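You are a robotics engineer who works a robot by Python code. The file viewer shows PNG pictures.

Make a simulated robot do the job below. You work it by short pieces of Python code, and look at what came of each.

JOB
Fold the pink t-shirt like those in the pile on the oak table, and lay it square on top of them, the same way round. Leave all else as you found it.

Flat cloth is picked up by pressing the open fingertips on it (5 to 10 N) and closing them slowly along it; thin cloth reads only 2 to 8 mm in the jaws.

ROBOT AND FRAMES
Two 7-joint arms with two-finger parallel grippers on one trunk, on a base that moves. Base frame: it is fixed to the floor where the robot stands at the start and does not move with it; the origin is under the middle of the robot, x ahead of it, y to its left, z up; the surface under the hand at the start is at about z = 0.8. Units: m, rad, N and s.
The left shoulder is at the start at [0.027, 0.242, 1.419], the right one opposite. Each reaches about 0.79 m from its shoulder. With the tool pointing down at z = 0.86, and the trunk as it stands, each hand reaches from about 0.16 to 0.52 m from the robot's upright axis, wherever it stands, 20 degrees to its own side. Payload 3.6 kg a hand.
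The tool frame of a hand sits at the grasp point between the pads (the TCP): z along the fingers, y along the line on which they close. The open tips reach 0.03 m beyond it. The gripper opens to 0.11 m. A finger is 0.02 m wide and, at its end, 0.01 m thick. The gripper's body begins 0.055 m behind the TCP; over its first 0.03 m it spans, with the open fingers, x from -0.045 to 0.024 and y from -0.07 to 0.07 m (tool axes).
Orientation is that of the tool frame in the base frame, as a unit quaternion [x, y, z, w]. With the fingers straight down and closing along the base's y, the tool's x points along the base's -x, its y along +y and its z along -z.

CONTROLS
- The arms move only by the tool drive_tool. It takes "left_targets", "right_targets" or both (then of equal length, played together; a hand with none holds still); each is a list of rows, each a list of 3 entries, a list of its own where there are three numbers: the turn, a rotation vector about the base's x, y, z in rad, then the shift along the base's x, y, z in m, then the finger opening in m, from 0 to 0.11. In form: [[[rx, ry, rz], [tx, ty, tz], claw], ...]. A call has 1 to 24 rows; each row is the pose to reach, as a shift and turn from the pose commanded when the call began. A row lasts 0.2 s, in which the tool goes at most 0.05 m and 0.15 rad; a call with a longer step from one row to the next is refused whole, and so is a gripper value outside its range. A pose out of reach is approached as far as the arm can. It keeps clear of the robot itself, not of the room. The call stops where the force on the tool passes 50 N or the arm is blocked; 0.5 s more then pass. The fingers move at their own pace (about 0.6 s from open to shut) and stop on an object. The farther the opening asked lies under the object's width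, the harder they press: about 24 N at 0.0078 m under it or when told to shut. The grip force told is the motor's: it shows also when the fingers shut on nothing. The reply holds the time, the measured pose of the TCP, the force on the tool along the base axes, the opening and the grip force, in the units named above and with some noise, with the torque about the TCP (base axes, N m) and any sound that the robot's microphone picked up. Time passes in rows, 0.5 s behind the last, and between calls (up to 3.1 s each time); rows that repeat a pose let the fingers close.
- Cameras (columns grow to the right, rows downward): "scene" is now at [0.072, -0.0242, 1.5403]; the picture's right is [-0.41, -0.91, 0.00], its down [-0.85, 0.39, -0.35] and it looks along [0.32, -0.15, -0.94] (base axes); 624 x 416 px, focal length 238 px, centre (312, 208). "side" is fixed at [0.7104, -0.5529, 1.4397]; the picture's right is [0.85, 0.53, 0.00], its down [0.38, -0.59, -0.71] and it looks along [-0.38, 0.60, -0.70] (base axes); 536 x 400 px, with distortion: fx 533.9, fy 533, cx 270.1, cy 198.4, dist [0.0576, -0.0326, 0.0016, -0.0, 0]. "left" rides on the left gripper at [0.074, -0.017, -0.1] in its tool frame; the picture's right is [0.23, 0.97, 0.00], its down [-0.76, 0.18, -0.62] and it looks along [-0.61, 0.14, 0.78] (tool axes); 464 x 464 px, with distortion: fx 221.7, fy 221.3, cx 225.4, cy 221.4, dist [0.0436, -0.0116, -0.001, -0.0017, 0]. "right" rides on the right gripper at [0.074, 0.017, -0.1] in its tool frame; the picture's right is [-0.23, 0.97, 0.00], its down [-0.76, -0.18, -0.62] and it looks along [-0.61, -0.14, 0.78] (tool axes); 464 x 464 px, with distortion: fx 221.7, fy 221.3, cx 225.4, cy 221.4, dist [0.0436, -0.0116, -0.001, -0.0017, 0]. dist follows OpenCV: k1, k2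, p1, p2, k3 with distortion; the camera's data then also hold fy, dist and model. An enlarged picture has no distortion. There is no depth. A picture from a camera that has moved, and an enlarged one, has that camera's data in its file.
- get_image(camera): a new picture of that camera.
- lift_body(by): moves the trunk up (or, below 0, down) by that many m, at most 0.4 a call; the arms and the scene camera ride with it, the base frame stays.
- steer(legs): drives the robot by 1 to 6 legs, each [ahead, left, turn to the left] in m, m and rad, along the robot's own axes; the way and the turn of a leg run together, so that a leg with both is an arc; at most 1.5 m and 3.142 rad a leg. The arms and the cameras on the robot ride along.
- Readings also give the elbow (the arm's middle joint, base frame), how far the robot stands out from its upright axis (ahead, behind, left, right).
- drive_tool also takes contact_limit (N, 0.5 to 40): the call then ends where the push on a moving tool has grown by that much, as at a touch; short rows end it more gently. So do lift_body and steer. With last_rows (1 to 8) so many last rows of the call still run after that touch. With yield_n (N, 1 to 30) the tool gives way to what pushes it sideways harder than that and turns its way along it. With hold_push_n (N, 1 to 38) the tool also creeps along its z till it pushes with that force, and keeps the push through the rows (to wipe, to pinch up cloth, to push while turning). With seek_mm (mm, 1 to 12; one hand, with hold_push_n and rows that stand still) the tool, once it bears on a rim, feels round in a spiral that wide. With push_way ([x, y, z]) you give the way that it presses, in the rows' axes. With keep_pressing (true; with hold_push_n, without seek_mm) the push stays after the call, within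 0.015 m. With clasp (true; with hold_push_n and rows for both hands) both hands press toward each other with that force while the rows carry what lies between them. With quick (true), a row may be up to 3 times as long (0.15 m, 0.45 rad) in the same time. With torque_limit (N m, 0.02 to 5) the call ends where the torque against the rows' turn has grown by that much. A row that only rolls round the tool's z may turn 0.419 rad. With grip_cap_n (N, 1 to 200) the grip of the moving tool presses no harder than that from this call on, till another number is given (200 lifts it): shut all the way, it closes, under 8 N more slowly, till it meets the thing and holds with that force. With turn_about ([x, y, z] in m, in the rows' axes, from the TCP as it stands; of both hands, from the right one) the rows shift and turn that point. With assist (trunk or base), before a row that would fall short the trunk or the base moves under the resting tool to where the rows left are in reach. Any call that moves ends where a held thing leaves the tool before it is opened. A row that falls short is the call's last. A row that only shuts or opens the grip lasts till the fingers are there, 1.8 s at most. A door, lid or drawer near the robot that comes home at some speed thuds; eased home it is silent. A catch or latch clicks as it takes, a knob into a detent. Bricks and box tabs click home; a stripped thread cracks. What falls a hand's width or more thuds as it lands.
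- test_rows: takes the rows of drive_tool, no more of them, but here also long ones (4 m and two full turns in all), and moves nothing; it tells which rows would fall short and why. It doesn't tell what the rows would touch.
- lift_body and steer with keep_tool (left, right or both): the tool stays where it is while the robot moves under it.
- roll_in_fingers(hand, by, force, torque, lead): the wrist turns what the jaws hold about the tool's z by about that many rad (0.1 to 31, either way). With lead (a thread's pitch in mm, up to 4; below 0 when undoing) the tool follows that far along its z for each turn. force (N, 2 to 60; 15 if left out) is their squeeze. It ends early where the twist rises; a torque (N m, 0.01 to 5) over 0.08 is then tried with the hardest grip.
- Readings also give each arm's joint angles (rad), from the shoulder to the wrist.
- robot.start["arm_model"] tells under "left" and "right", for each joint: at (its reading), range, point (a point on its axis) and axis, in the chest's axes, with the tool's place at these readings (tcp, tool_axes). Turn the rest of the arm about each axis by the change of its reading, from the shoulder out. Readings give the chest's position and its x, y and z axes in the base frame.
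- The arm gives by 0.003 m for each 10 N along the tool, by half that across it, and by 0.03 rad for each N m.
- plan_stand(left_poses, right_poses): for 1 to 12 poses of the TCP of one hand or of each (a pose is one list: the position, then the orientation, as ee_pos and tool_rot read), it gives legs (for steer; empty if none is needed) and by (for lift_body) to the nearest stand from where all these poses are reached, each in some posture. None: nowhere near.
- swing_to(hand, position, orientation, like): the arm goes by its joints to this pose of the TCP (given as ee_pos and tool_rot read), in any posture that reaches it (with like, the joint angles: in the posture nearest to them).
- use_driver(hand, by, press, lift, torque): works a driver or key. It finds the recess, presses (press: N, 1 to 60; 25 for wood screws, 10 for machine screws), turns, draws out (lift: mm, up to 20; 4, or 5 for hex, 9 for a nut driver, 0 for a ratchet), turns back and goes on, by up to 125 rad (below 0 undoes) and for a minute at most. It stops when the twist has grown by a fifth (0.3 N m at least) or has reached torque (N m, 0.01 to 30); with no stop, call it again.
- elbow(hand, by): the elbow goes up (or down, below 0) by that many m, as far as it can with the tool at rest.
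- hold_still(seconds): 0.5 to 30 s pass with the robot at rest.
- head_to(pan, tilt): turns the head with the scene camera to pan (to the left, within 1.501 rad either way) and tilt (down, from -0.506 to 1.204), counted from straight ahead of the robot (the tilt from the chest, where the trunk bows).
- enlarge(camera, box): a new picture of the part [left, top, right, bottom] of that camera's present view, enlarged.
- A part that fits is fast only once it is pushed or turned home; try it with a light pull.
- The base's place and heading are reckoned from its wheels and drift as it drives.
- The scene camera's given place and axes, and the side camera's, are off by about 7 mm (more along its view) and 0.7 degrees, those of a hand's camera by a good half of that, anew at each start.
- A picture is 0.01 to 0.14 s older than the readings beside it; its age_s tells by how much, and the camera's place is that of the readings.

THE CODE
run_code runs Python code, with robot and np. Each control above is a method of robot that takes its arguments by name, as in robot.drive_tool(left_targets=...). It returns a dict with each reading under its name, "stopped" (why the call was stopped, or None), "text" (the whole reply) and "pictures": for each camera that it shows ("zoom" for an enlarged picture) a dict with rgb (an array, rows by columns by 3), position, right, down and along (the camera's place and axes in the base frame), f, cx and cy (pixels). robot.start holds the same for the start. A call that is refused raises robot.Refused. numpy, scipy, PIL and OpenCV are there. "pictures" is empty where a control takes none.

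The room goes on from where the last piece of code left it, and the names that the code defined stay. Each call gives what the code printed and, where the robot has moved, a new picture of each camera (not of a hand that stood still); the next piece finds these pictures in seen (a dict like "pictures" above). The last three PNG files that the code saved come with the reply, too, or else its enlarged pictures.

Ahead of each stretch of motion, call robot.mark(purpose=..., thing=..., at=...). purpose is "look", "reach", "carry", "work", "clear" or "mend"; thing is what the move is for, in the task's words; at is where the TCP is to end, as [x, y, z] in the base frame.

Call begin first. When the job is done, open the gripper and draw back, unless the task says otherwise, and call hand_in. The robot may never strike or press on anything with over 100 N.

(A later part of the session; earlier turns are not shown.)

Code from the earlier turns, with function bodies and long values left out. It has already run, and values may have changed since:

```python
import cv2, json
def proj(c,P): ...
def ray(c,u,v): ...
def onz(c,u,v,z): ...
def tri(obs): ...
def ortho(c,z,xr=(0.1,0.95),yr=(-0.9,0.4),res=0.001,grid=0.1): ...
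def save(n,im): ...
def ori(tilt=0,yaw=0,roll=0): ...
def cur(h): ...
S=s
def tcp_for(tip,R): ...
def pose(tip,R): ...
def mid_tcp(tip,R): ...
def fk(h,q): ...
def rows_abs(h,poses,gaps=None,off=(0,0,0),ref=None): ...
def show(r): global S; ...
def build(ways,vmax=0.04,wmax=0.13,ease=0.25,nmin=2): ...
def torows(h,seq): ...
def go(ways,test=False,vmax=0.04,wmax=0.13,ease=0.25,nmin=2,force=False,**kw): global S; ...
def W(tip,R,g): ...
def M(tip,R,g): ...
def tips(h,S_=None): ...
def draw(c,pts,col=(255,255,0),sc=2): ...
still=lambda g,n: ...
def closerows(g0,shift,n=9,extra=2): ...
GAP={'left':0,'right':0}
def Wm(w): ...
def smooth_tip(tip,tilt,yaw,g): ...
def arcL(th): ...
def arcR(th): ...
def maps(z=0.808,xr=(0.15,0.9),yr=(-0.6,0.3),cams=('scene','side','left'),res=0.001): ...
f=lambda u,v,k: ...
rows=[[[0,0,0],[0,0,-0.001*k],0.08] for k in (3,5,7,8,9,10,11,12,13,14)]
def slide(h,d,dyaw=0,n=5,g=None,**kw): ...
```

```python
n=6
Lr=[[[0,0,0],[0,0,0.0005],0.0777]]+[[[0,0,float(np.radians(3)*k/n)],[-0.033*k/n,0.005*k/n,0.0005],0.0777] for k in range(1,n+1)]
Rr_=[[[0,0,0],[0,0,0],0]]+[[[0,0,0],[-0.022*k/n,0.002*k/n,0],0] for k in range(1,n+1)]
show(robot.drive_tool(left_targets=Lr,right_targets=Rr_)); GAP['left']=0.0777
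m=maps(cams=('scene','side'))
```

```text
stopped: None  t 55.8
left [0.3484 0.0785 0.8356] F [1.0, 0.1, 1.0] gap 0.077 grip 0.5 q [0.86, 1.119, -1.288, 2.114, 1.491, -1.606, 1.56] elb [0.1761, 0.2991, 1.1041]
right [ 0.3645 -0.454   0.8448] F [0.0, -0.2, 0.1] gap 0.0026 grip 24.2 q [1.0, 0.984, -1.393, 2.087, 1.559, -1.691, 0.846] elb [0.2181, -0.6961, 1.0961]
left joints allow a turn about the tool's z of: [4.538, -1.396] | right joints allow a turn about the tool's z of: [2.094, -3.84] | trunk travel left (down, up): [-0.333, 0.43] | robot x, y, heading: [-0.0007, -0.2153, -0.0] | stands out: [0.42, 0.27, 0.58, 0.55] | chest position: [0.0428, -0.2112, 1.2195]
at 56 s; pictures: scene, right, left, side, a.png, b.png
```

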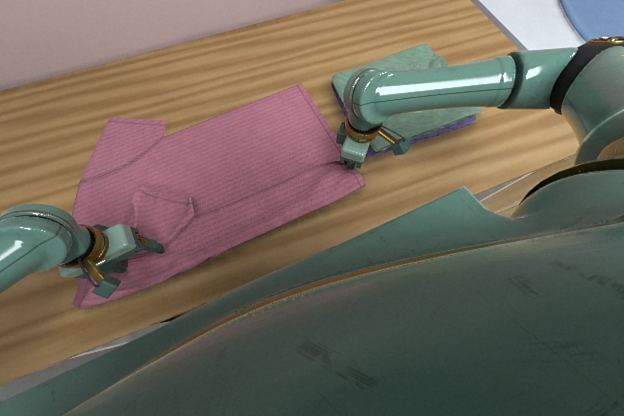

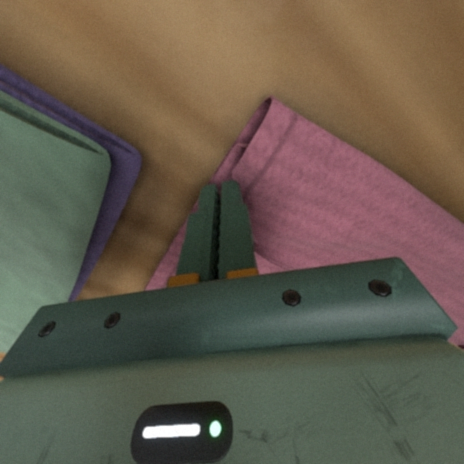

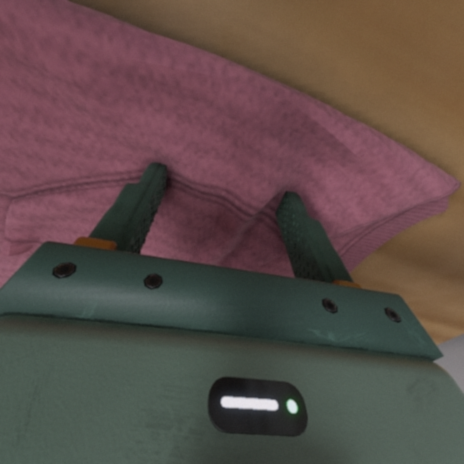

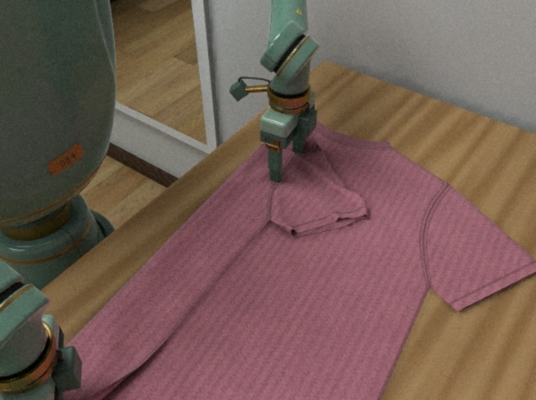

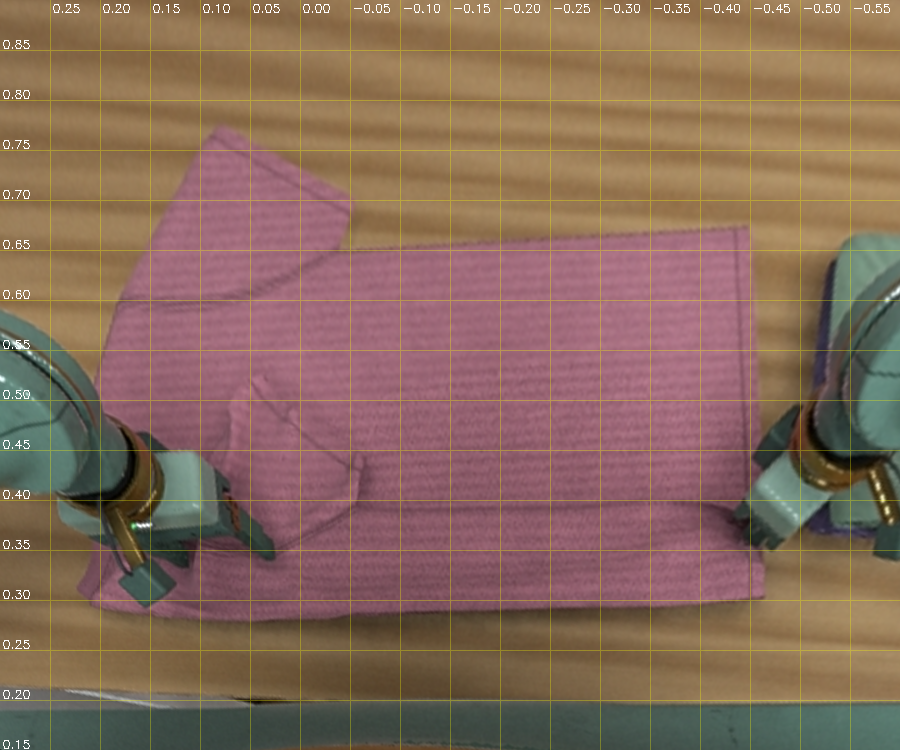

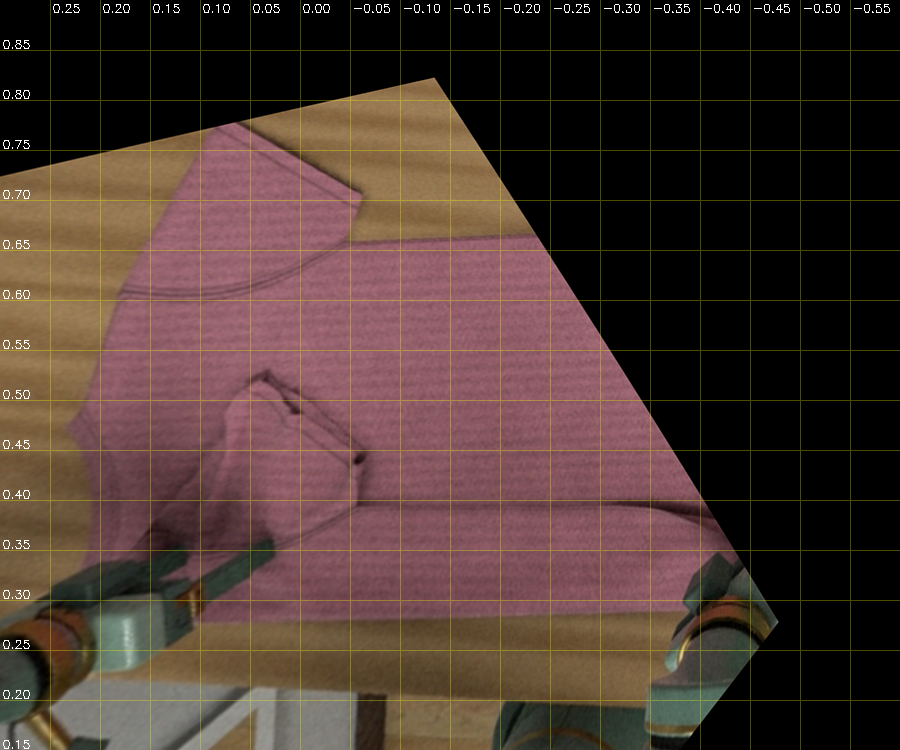

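```python
robot.mark(purpose='mend',thing='pink t-shirt: take the near sleeve tip to relay the flap',at=[0.50,0.04,0.84])
r=go({'left':[M([0.355,0.077,0.83],ori(0,3),0.075),M([0.43,0.06,0.855],ori(0,-12),0.055),M([0.495,0.04,0.85],ori(0,-25),0.04)]},vmax=0.035)
zl=robot.enlarge(camera='left',box=[100,20,350,270])['pictures']['zoom']
zd=robot.enlarge(camera='side',box=[260,130,410,250])['pictures']['zoom']
zs=robot.enlarge(camera='scene',box=[60,150,280,320])['pictures']['zoom']
for n,z_ in zip('abc',(zl,zd,zs)): save(n+'.png',cv2.resize(z_['rgb'],None,fx=1.5,fy=1.5,interpolation=cv2.INTER_CUBIC))
```

```text
6 rows: every row is in reach
stopped: None  t 57.8
left [0.4943 0.0401 0.8801] F [0.3, 0.4, 0.1] gap 0.0396 grip 0.0 q [1.126, 0.754, -1.223, 1.609, 1.763, -1.859, 0.951] elb [0.2739, 0.225, 1.094]
right [ 0.3649 -0.454   0.8449] F [-0.2, -0.4, 0.1] gap 0.0026 grip 24.2 q [1.0, 0.984, -1.393, 2.087, 1.559, -1.691, 0.845] elb [0.2181, -0.6961, 1.0961]
left joints allow a turn about the tool's z of: [4.014, -2.094] | trunk travel left (down, up): [-0.333, 0.43] | robot x, y, heading: [-0.0007, -0.2153, -0.0] | stands out: [0.55, 0.27, 0.51, 0.55] | chest position: [0.0429, -0.2111, 1.2195]
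at 58 s; pictures: scene, left, side, a.png, b.png, c.png
```

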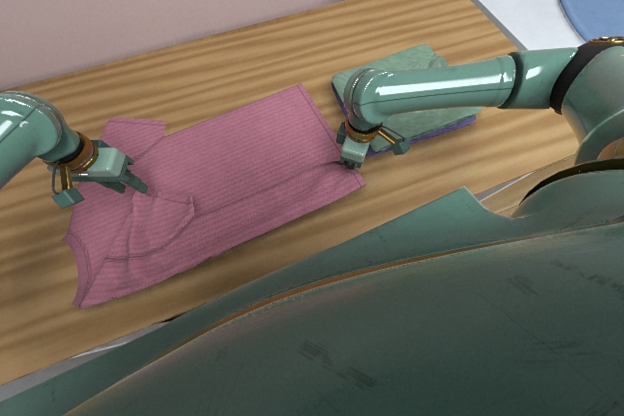

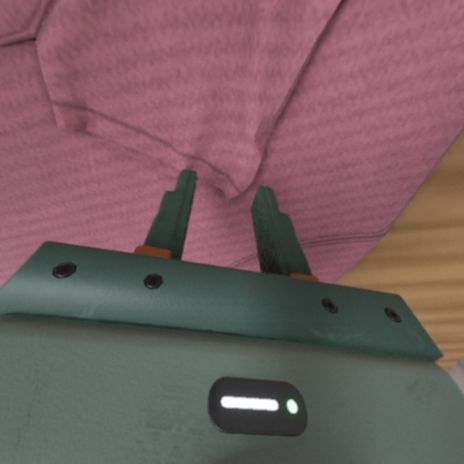

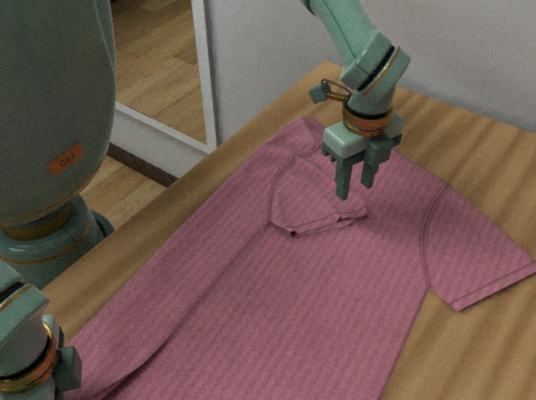

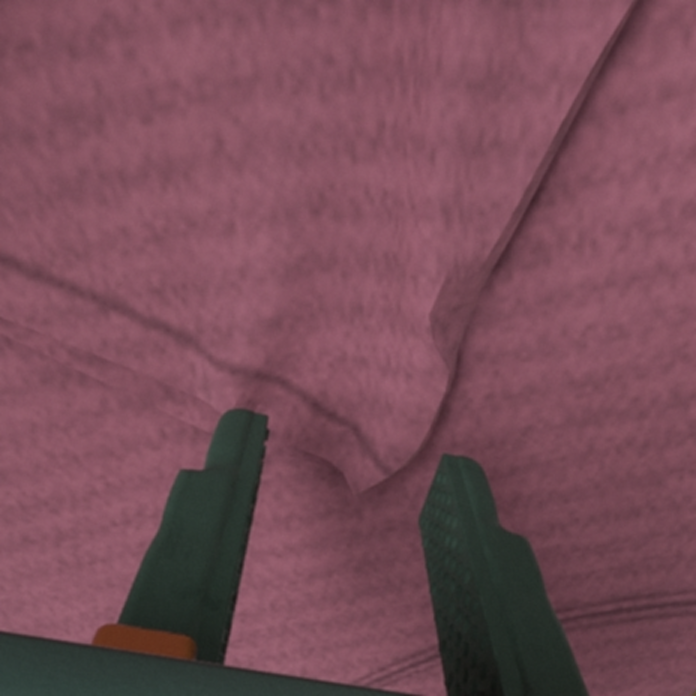

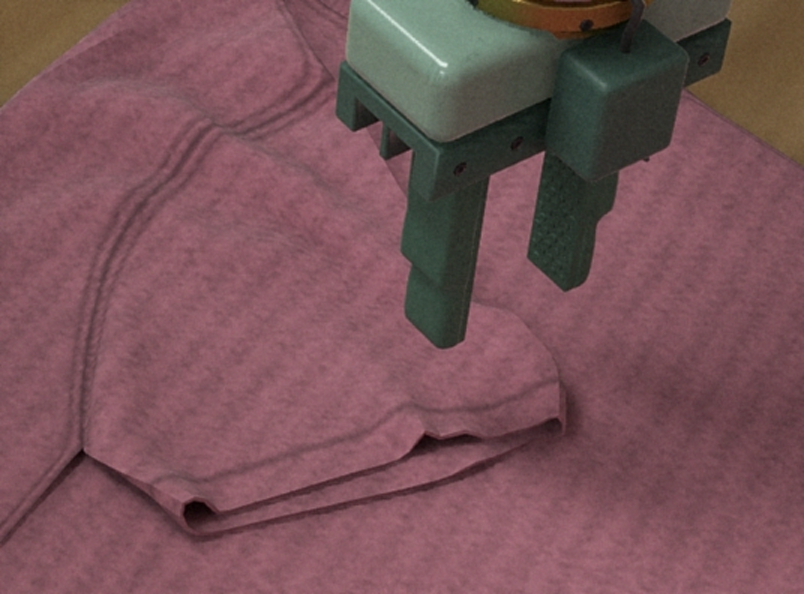

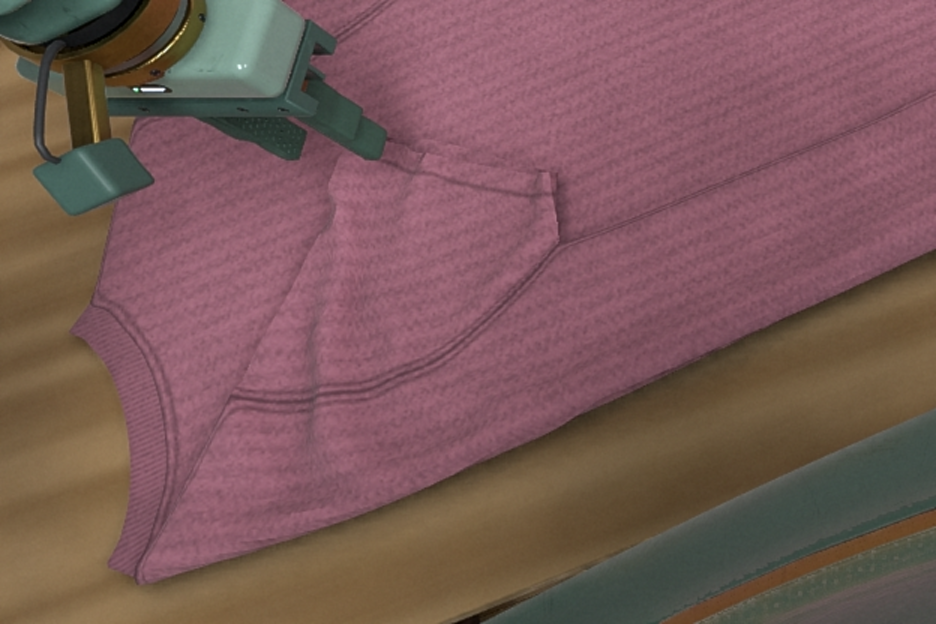

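```python
print('corner',tri([(zl,*f(358,492,1.5)),(zd,*f(560,420,1.5))]))
print('stitch',tri([(zl,*f(393,472,1.5)),(zd,*f(556,380,1.5))]))
print('bump',tri([(zl,*f(432,315,1.5)),(zd,*f(505,308,1.5)),(zs,*f(328,185,1.5))]))
print('kink',tri([(zl,*f(235,368,1.5)),(zd,*f(415,405,1.5))]))
for uv in [(640,0),(495,265),(448,400),(0,320),(200,395)]: print(uv,onz(zl,*f(*uv,1.5),0.81).round(3))
for n,uv in dict(neckN=(140,580),neckF=(95,302),tipN=(108,566),tipF=(71,330),sh=(232,398),pit=(560,246)).items(): print(n,onz(zs,*f(*uv,1.5),0.804).round(3))
```

```text
corner (array([0.52474421, 0.0364316 , 0.81048136]), [0.0012, 0.0012])
stitch (array([0.51712928, 0.0485455 , 0.8147511 ]), [0.0013, 0.0013])
bump (array([0.48372184, 0.0664663 , 0.81574449]), [0.0092, 0.0041, 0.0058])
kink (array([0.48006942, 0.01266251, 0.81279273]), [0.0017, 0.0017])
(640, 0) [0.422 0.115 0.81 ]
(495, 265) [0.467 0.084 0.81 ]
(448, 400) [0.501 0.068 0.81 ]
(0, 320) [ 0.455 -0.046  0.81 ]
(200, 395) [ 0.485 -0.001  0.81 ]
neckN [0.297 0.211 0.804]
neckF [0.478 0.22  0.804]
tipN [0.312 0.226 0.804]
tipF [0.465 0.235 0.804]
sh [0.381 0.15  0.804]
pit [ 0.394 -0.056  0.804]
at 58 s; pictures: none, as the robot has not moved
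```

```python
r=go({'left':[M([0.497,0.046,0.825],ori(0,-38),0.038),M([0.497,0.046,0.8063],ori(0,-38),0.038)]},vmax=0.014)
save('a.png',robot.enlarge(camera='left',box=[120,90,330,300])['pictures']['zoom']['rgb'])
if r and S['left_force'][2]<3:
    show(robot.drive_tool(left_targets=[[[0,0,0],[0,0,0],g] for g in (0.028,0.018,0.008,0,0)])); GAP['left']=0
save('b.png',robot.enlarge(camera='left',box=[120,90,330,300])['pictures']['zoom']['rgb'])
save('c.png',robot.enlarge(camera='side',box=[260,130,410,250])['pictures']['zoom']['rgb'])
```

```text
4 rows: every row is in reach
stopped: None  t 59.4
left [0.4975 0.0469 0.8363] F [-0.1, 0.6, 0.5] gap 0.0381 grip 0.1 q [1.038, 0.721, -1.203, 1.515, 1.644, -1.754, 0.604] elb [0.2679, 0.2169, 1.073]
right [ 0.3649 -0.454   0.8449] F [-0.3, -0.4, 0.1] gap 0.0026 grip 24.2 q [1.0, 0.984, -1.393, 2.087, 1.559, -1.691, 0.845] elb [0.2181, -0.6961, 1.0961]
left joints allow a turn about the tool's z of: [3.491, -2.269] | trunk travel left (down, up): [-0.333, 0.43] | robot x, y, heading: [-0.0007, -0.2153, -0.0] | stands out: [0.55, 0.27, 0.5, 0.55] | chest position: [0.0429, -0.2112, 1.2195]
stopped: None  t 71.0
left [0.4969 0.0465 0.8362] F [0.1, -0.1, 0.4] gap 0.0033 grip 16.9 q [1.035, 0.724, -1.204, 1.525, 1.632, -1.749, 0.611] elb [0.2669, 0.2179, 1.0719]
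right [ 0.3649 -0.4541  0.8449] F [-0.2, -0.2, 0.0] gap 0.0026 grip 23.8 q [1.0, 0.984, -1.393, 2.087, 1.559, -1.691, 0.845] elb [0.2181, -0.6961, 1.0961]
left joints allow a turn about the tool's z of: [3.491, -2.269] | trunk travel left (down, up): [-0.333, 0.43] | robot x, y, heading: [-0.0007, -0.2153, -0.0] | stands out: [0.55, 0.27, 0.5, 0.55] | chest position: [0.0428, -0.2112, 1.2195]
at 71 s; pictures: scene, left, side, a.png, b.png, c.png
```

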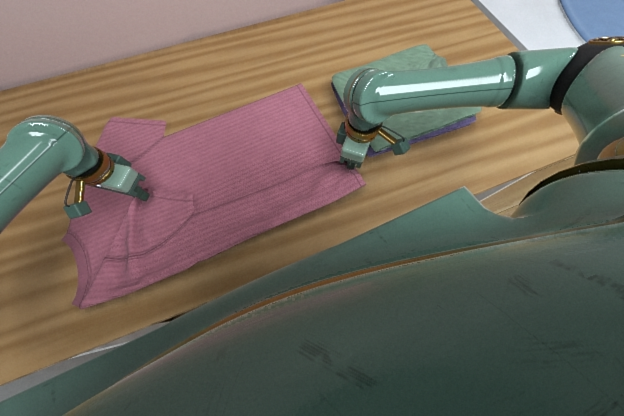

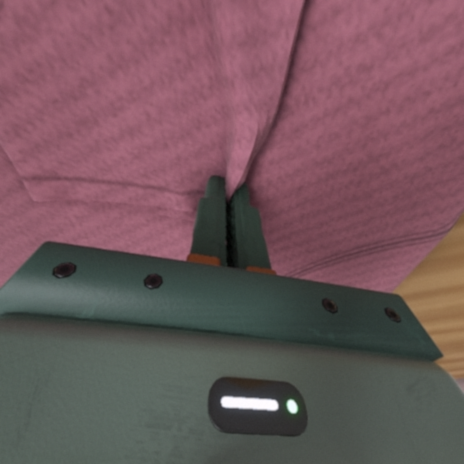

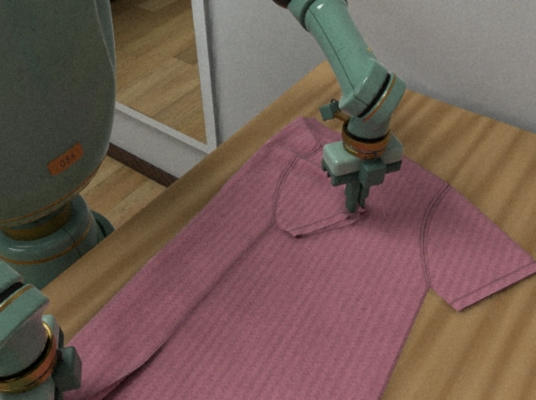

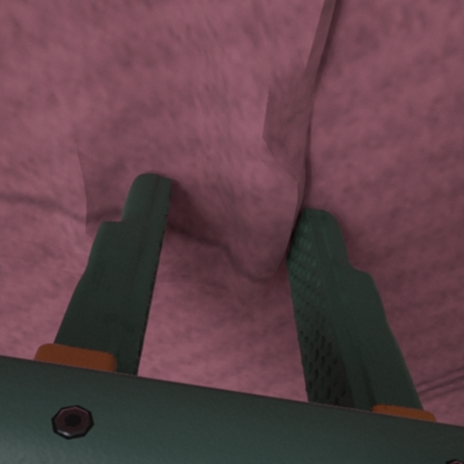

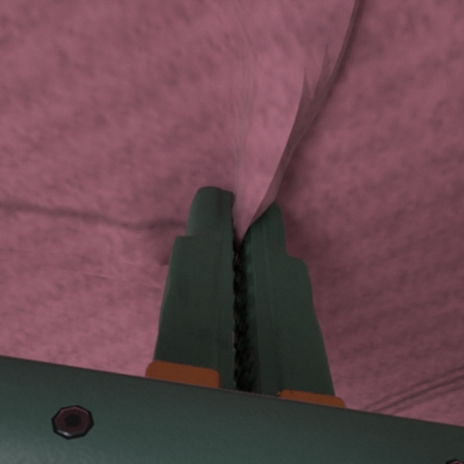

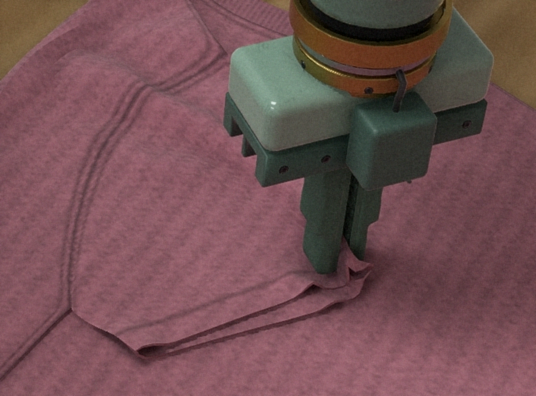

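```python
robot.mark(purpose='mend',thing='pink t-shirt: peel the near flap back',at=[0.19,0.05,0.985])
r=go({'left':[M([0.485,0.05,0.84],ori(3,-36),0),M([0.445,0.058,0.895],ori(8,-32),0)],
      'right':[M([0.366,-0.456,0.83],ori(0,45),0),M([0.355,-0.459,0.852],ori(0,45),0)]},vmax=0.02)
if r and not r['stopped']:
    show(robot.lift_body(by=0.19,keep_tool='both'))
    r=go({'left':[M([0.37,0.062,0.945],ori(15,-22),0),M([0.28,0.06,0.965],ori(22,-10),0),M([0.19,0.05,0.95],ori(25,3),0)],
          'right':[M([0.325,-0.461,0.872],ori(8,45),0),M([0.29,-0.462,0.882],ori(15,45),0),M([0.255,-0.463,0.878],ori(20,45),0)]},vmax=0.025)
    m=maps(cams=('scene','side'))
```

```text
6 rows: every row is in reach
stopped: None  t 72.7
left [0.4418 0.0598 0.9243] F [-0.2, 0.2, -0.1] gap 0.0033 grip 17.3 q [1.063, 1.018, -1.145, 1.995, 1.726, -1.752, 0.887] elb [0.2191, 0.2831, 1.118]
right [ 0.3548 -0.4583  0.8818] F [0.1, -0.2, -0.1] gap 0.0026 grip 24.5 q [1.066, 1.044, -1.381, 2.194, 1.662, -1.765, 0.911] elb [0.2141, -0.7077, 1.116]
left joints allow a turn about the tool's z of: [3.84, -2.094] | right joints allow a turn about the tool's z of: [2.094, -3.84] | trunk travel left (down, up): [-0.333, 0.43] | robot x, y, heading: [-0.0007, -0.2153, -0.0] | stands out: [0.49, 0.27, 0.57, 0.56] | chest position: [0.0429, -0.2112, 1.2194]
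stopped: None  t 75.9
left [0.4419 0.06   0.9238] F [-0.2, -0.1, -0.2] gap 0.0033 grip 18.0 q [0.726, 0.733, -1.211, 1.421, 1.326, -1.29, 0.475] elb [0.1948, 0.2199, 1.223]
right [ 0.3546 -0.4583  0.8815] F [-0.2, -0.1, 0.0] gap 0.0026 grip 23.6 q [0.717, 0.754, -1.457, 1.559, 1.257, -1.295, 0.517] elb [0.189, -0.645, 1.2191]
trunk travel left (down, up): [-0.523, 0.24] | robot x, y, heading: [-0.0007, -0.2153, -0.0] | stands out: [0.49, 0.27, 0.5, 0.5] | chest position: [0.0075, -0.2111, 1.4073]
12 rows: every row is in reach
stopped: None  t 78.9
left [0.1772 0.0488 0.9777] F [0.3, 0.3, -0.4] gap 0.0033 grip 17.6 q [-0.038, 1.159, -1.208, 2.421, 0.248, -1.463, 1.958] elb [0.0271, 0.306, 1.2572]
right [ 0.2473 -0.4706  0.9068] F [0.1, 0.1, 0.2] gap 0.0026 grip 24.0 q [0.37, 1.121, -1.391, 2.012, 0.641, -0.815, 0.681] elb [0.089, -0.7209, 1.2569]
left joints allow a turn about the tool's z of: [5.585, -2.793] | right joints allow a turn about the tool's z of: [3.491, -4.538] | trunk travel left (down, up): [-0.523, 0.24] | robot x, y, heading: [-0.0007, -0.2153, -0.0] | stands out: [0.29, 0.27, 0.58, 0.58] | chest position: [0.0074, -0.2111, 1.4073]
at 79 s; pictures: scene, right, left, side, a.png, b.png
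```

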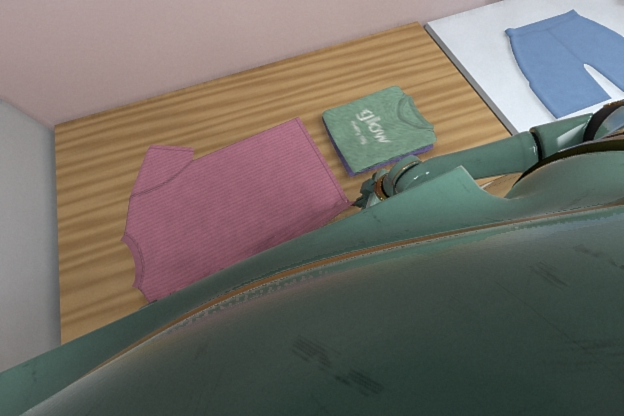

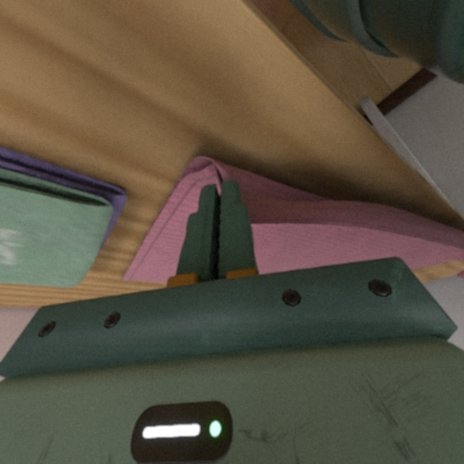

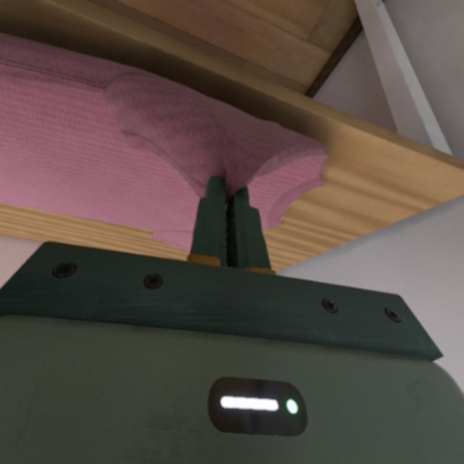

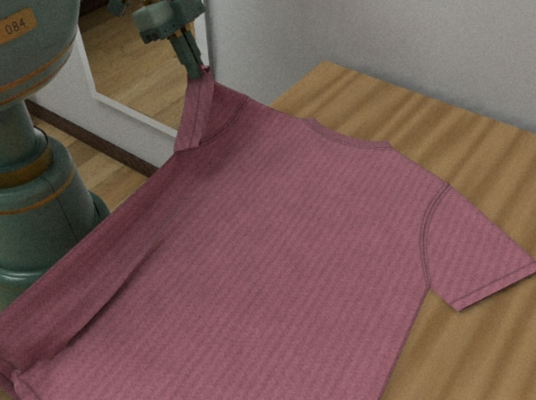

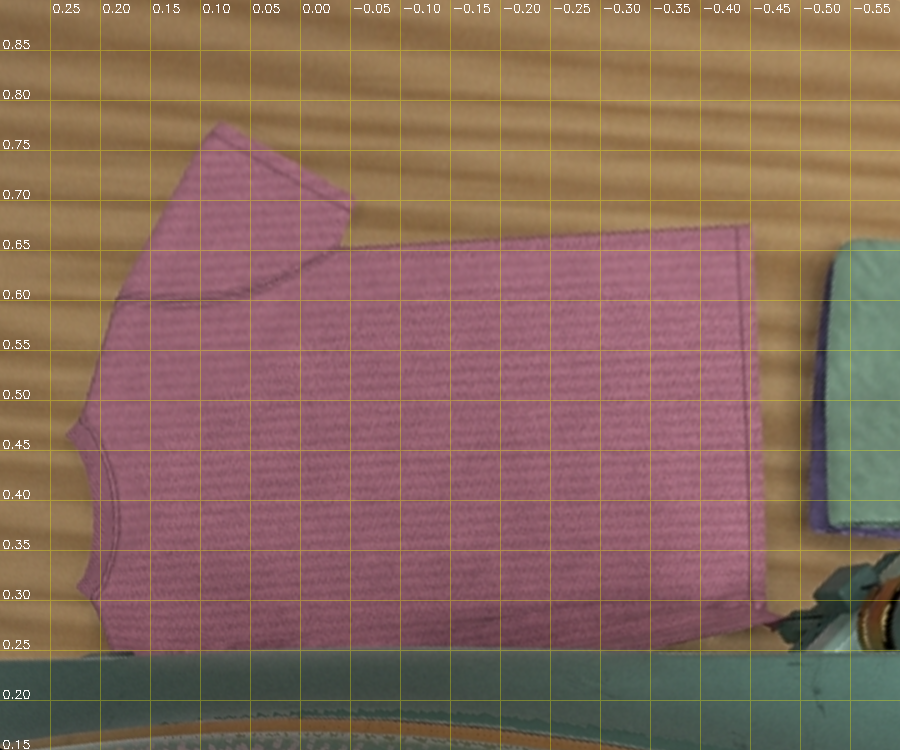

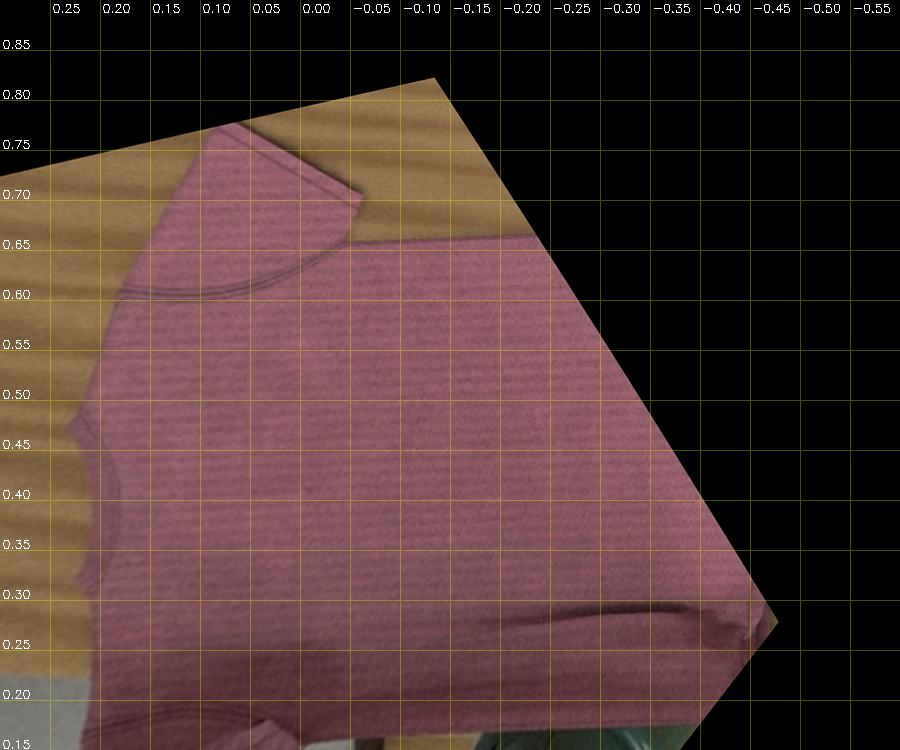

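```python
robot.mark(purpose='work',thing='pink t-shirt: fold the near side in',at=[0.46,0.08,0.842])
r=go({'left':[M([0.25,0.062,0.942],ori(20,-6),0),M([0.315,0.07,0.915],ori(13,-16),0),M([0.375,0.076,0.875],ori(6,-24),0),M([0.425,0.079,0.838],ori(0,-29),0)],
      'right':[M([0.278,-0.463,0.876],ori(14,45),0),M([0.305,-0.462,0.865],ori(8,45),0),M([0.328,-0.461,0.848],ori(3,45),0),M([0.345,-0.46,0.83],ori(0,45),0)]},vmax=0.022)
m=maps(cams=('scene','side','left'))
```

```text
14 rows: every row is in reach
stopped: None  t 82.6
left [0.4256 0.0785 0.8683] F [-0.1, -0.3, 0.0] gap 0.0033 grip 18.1 q [0.695, 0.621, -1.239, 1.168, 1.33, -1.288, 0.422] elb [0.2008, 0.19, 1.2052]
right [ 0.345  -0.4598  0.8602] F [0.0, 0.2, 0.1] gap 0.0026 grip 24.0 q [0.656, 0.731, -1.44, 1.504, 1.194, -1.234, 0.482] elb [0.18, -0.6391, 1.2089]
left joints allow a turn about the tool's z of: [3.316, -2.618] | right joints allow a turn about the tool's z of: [2.618, -3.665] | trunk travel left (down, up): [-0.523, 0.24] | robot x, y, heading: [-0.0007, -0.2153, -0.0] | stands out: [0.49, 0.27, 0.47, 0.5] | chest position: [0.0074, -0.2112, 1.41]
at 83 s; pictures: scene, right, left, side, a.png, b.png, c.png
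```

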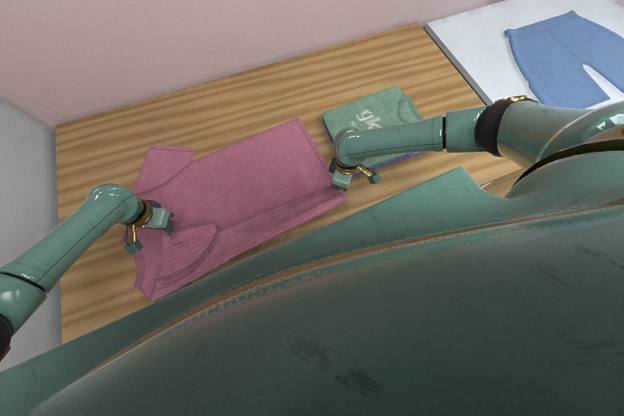

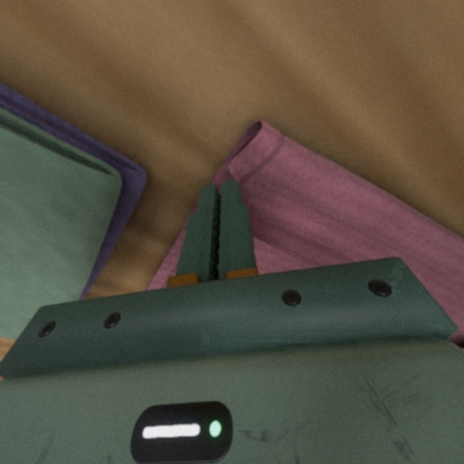

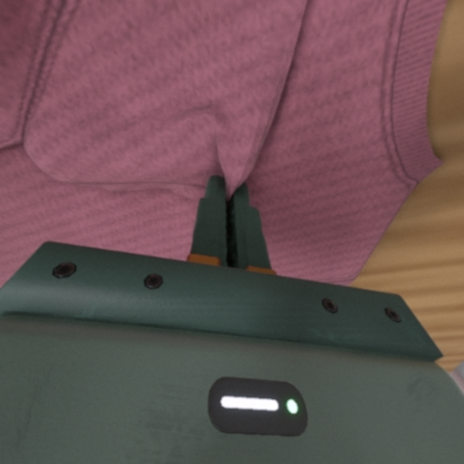

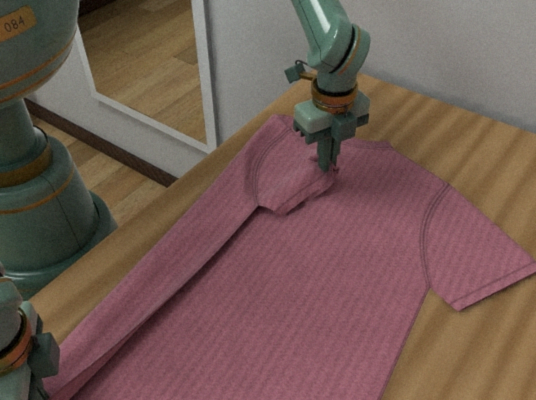

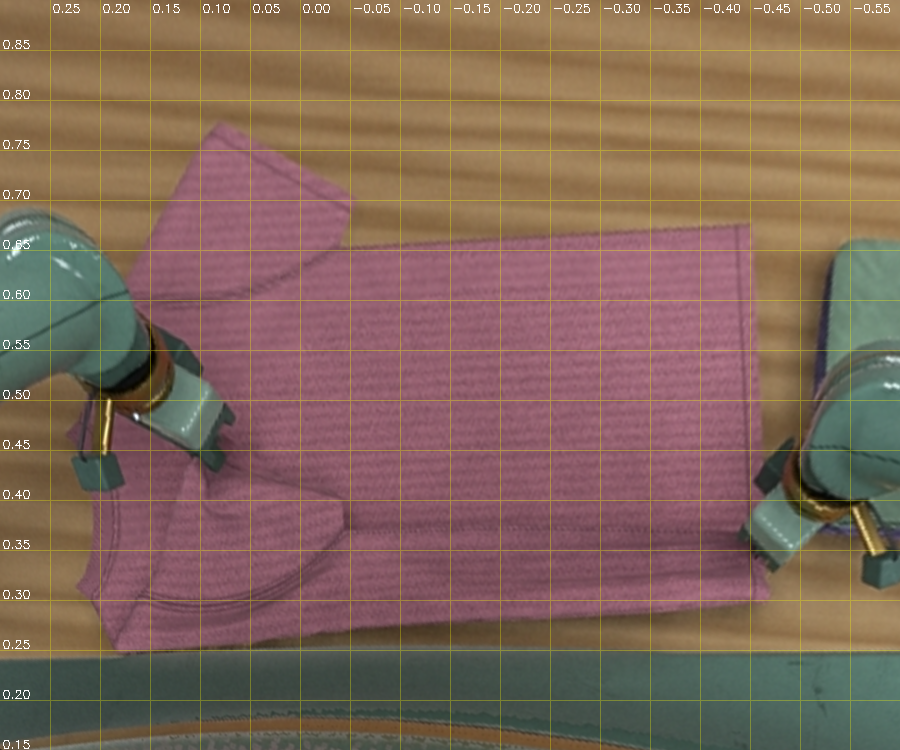

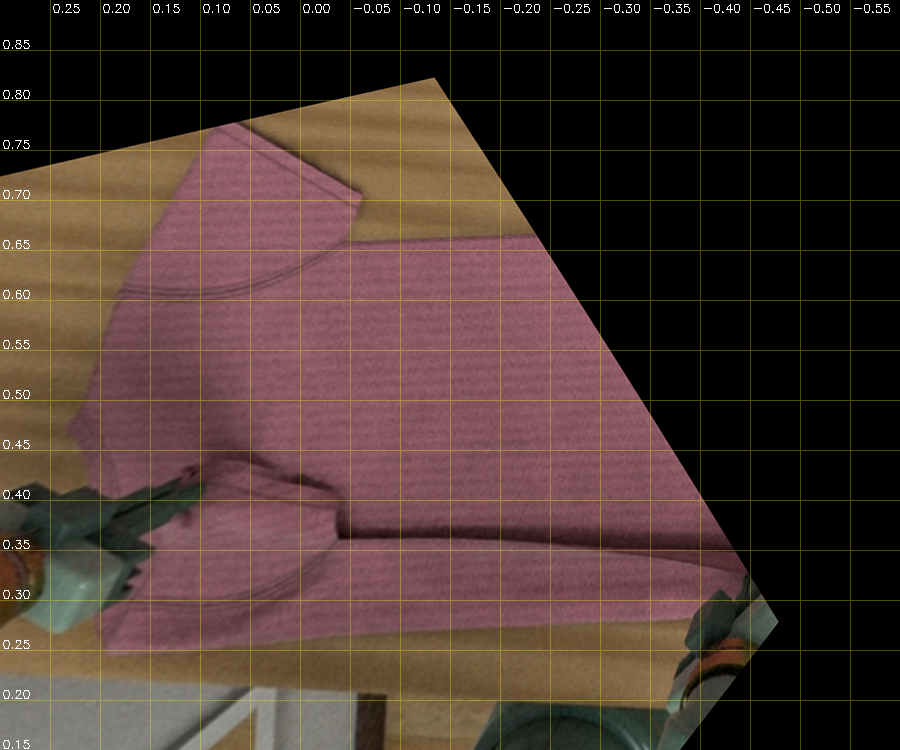

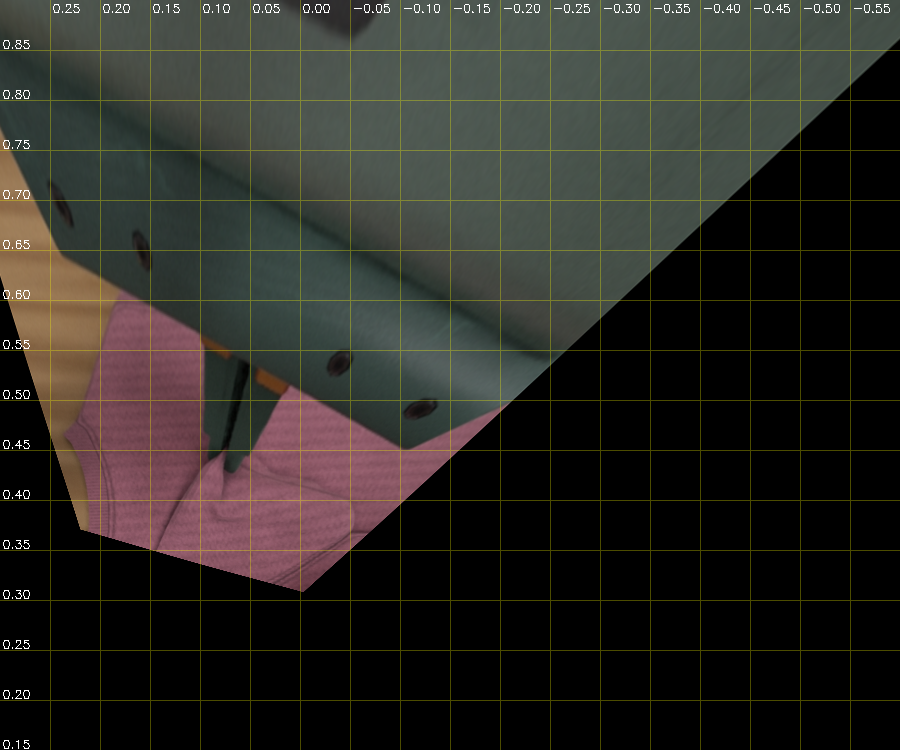

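```python
r=go({'left':[M([0.438,0.08,0.811],ori(0,-30),0)],'right':[M([0.360,-0.459,0.812],ori(0,45),0)]},vmax=0.012)
robot.mark(purpose='clear',thing='pink t-shirt',at=[0.47,0.08,0.92])
r=go({'left':[M([0.438,0.08,0.811],ori(0,-30),0.012),M([0.439,0.08,0.815],ori(0,-30),0.035),M([0.445,0.08,0.85],ori(2,-30),0.04),M([0.47,0.08,0.90],ori(10,-28),0.04)],
      'right':[M([0.365,-0.463,0.813],ori(0,45),0.012),M([0.384,-0.477,0.814],ori(0,45),0.02),M([0.395,-0.475,0.85],ori(0,40),0.03),M([0.42,-0.45,0.90],ori(0,25),0.04)]},vmax=0.02)
m=maps(cams=('scene','side'))
save('c.png',robot.enlarge(camera='scene',box=[290,160,380,225])['pictures']['zoom']['rgb'])
```

```text
3 rows: every row is in reach
stopped: None  t 83.8
left [0.4379 0.0805 0.8418] F [0.0, -0.3, 0.0] gap 0.0033 grip 17.7 q [0.7, 0.518, -1.223, 0.944, 1.34, -1.206, 0.25] elb [0.2119, 0.162, 1.194]
right [ 0.3601 -0.4591  0.8424] F [-0.4, 0.2, 1.1] gap 0.0026 grip 24.1 q [0.66, 0.663, -1.431, 1.363, 1.22, -1.187, 0.386] elb [0.1879, -0.6221, 1.2011]
left joints allow a turn about the tool's z of: [3.142, -2.793] | right joints allow a turn about the tool's z of: [2.793, -3.491] | trunk travel left (down, up): [-0.523, 0.24] | robot x, y, heading: [-0.0007, -0.2153, -0.0] | stands out: [0.5, 0.27, 0.44, 0.48] | chest position: [0.0072, -0.211, 1.41]
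9 rows: every row is in reach
stopped: None  t 86.1
left [0.4657 0.083  0.9292] F [-0.2, 0.4, 0.2] gap 0.0403 grip 0.0 q [0.747, 0.735, -1.192, 1.332, 1.342, -1.227, 0.429] elb [0.1989, 0.22, 1.2298]
right [ 0.42   -0.4502  0.9297] F [-0.1, -0.5, 0.0] gap 0.0403 grip 0.1 q [0.841, 0.681, -1.389, 1.45, 1.431, -1.435, 0.798] elb [0.2222, -0.6262, 1.236]
left joints allow a turn about the tool's z of: [3.491, -2.618] | right joints allow a turn about the tool's z of: [2.269, -3.665] | trunk travel left (down, up): [-0.523, 0.24] | robot x, y, heading: [-0.0007, -0.2153, -0.0] | stands out: [0.51, 0.27, 0.5, 0.49] | chest position: [0.0075, -0.2112, 1.4102]
at 86 s; pictures: scene, right, left, side, a.png, b.png, c.png
```

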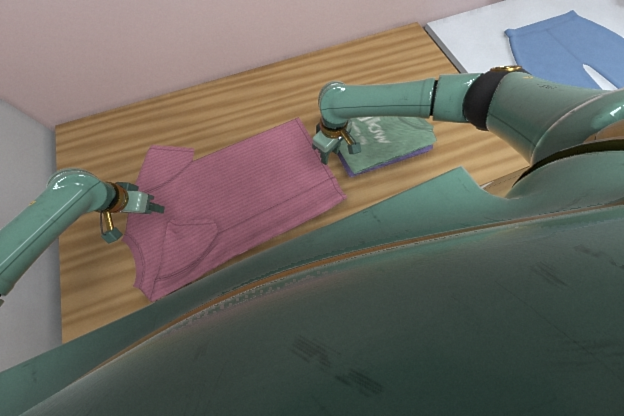

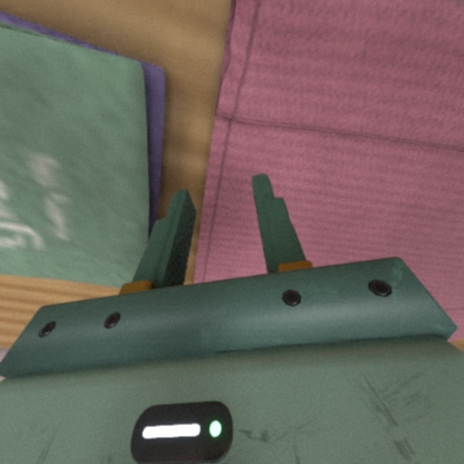

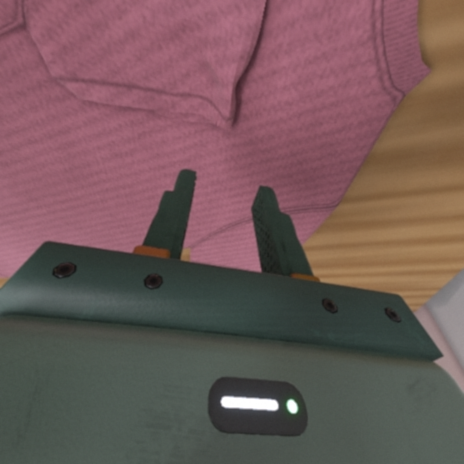

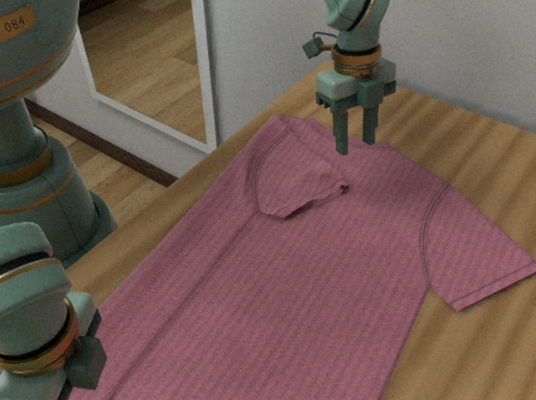

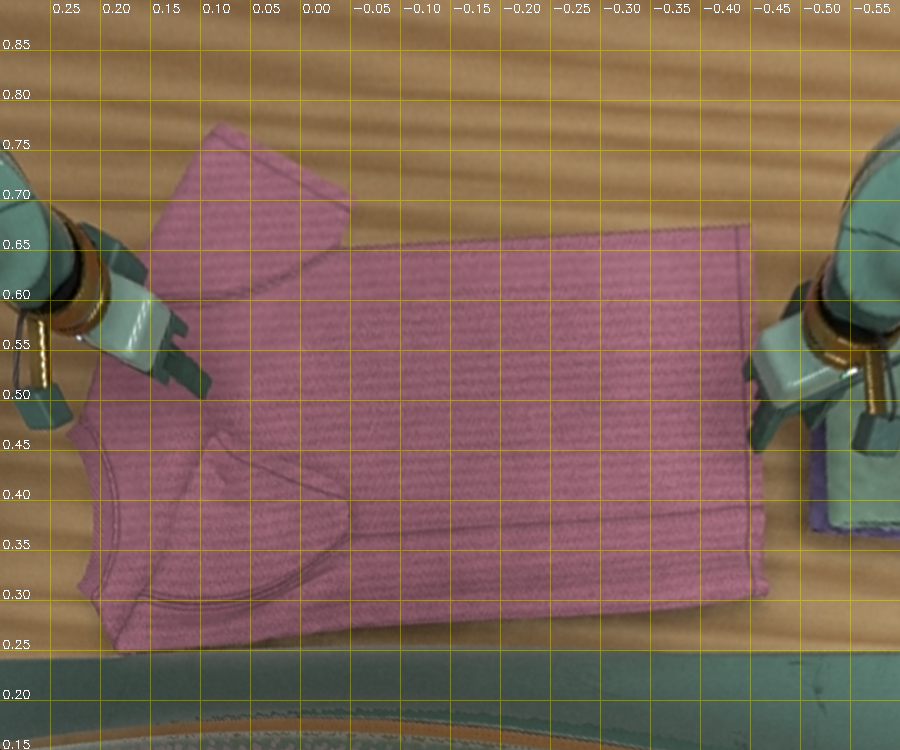

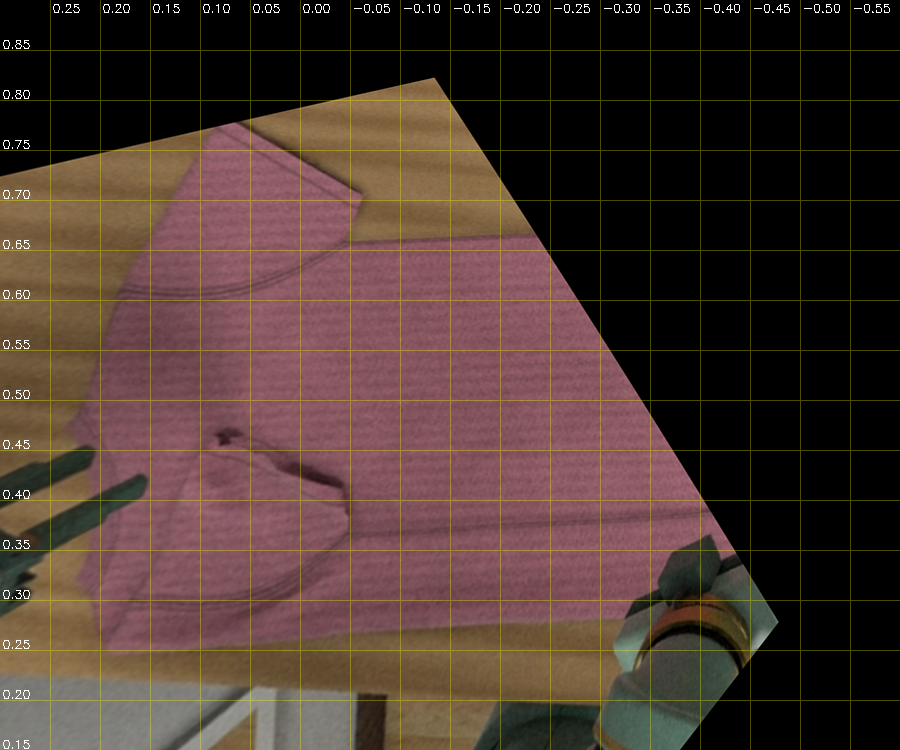

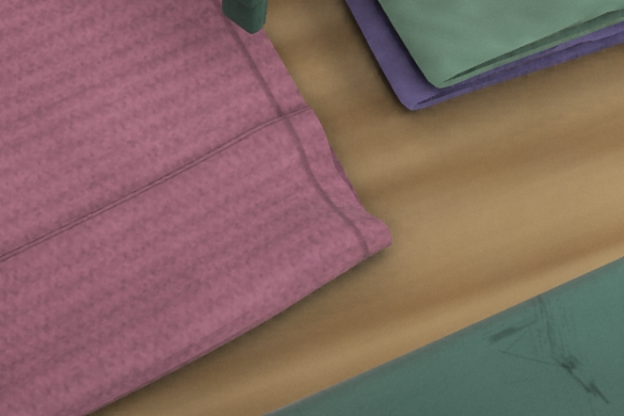

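```python
zs=robot.enlarge(camera='scene',box=[120,105,330,200])['pictures']['zoom']
save('a.png',cv2.resize(zs['rgb'],None,fx=1.5,fy=1.5,interpolation=cv2.INTER_CUBIC))
def P_(w): return list(map(float,w[0]))+list(map(float,w[1].as_quat()))
Rg=P_(M([0.655,-0.43,0.803],ori(0,48),0))
for name,w in dict(vert=M([0.752,0.072,0.803],ori(0,-76),0),
                   lean20=W([0.75,0.06,0.803],ori(-20,-105+0),0),
                   a=W([0.747,0.066,0.803],ori(20,75),0),b=W([0.745,0.068,0.803],ori(30,60),0),
                   c=W([0.745,0.068,0.803],ori(-35,-120),0),d=W([0.747,0.066,0.803],ori(-35,-105),0)).items():
    r=robot.plan_stand(left_poses=[P_(w)],right_poses=[Rg]); print(name,w[1].apply([0,0,1]).round(2),r['legs'],r['by'])
```

```text
vert [ 0.  0. -1.] None None
lean20 [ 0.09  0.33 -0.94] [] -0.5
a [ 0.09  0.33 -0.94] [] -0.5
b [ 0.25  0.43 -0.87] [] -0.5
c [ 0.29  0.5  -0.82] [] -0.5
d [ 0.15  0.55 -0.82] [] -0.5
at 86 s; pictures: scene, side, a.png
```

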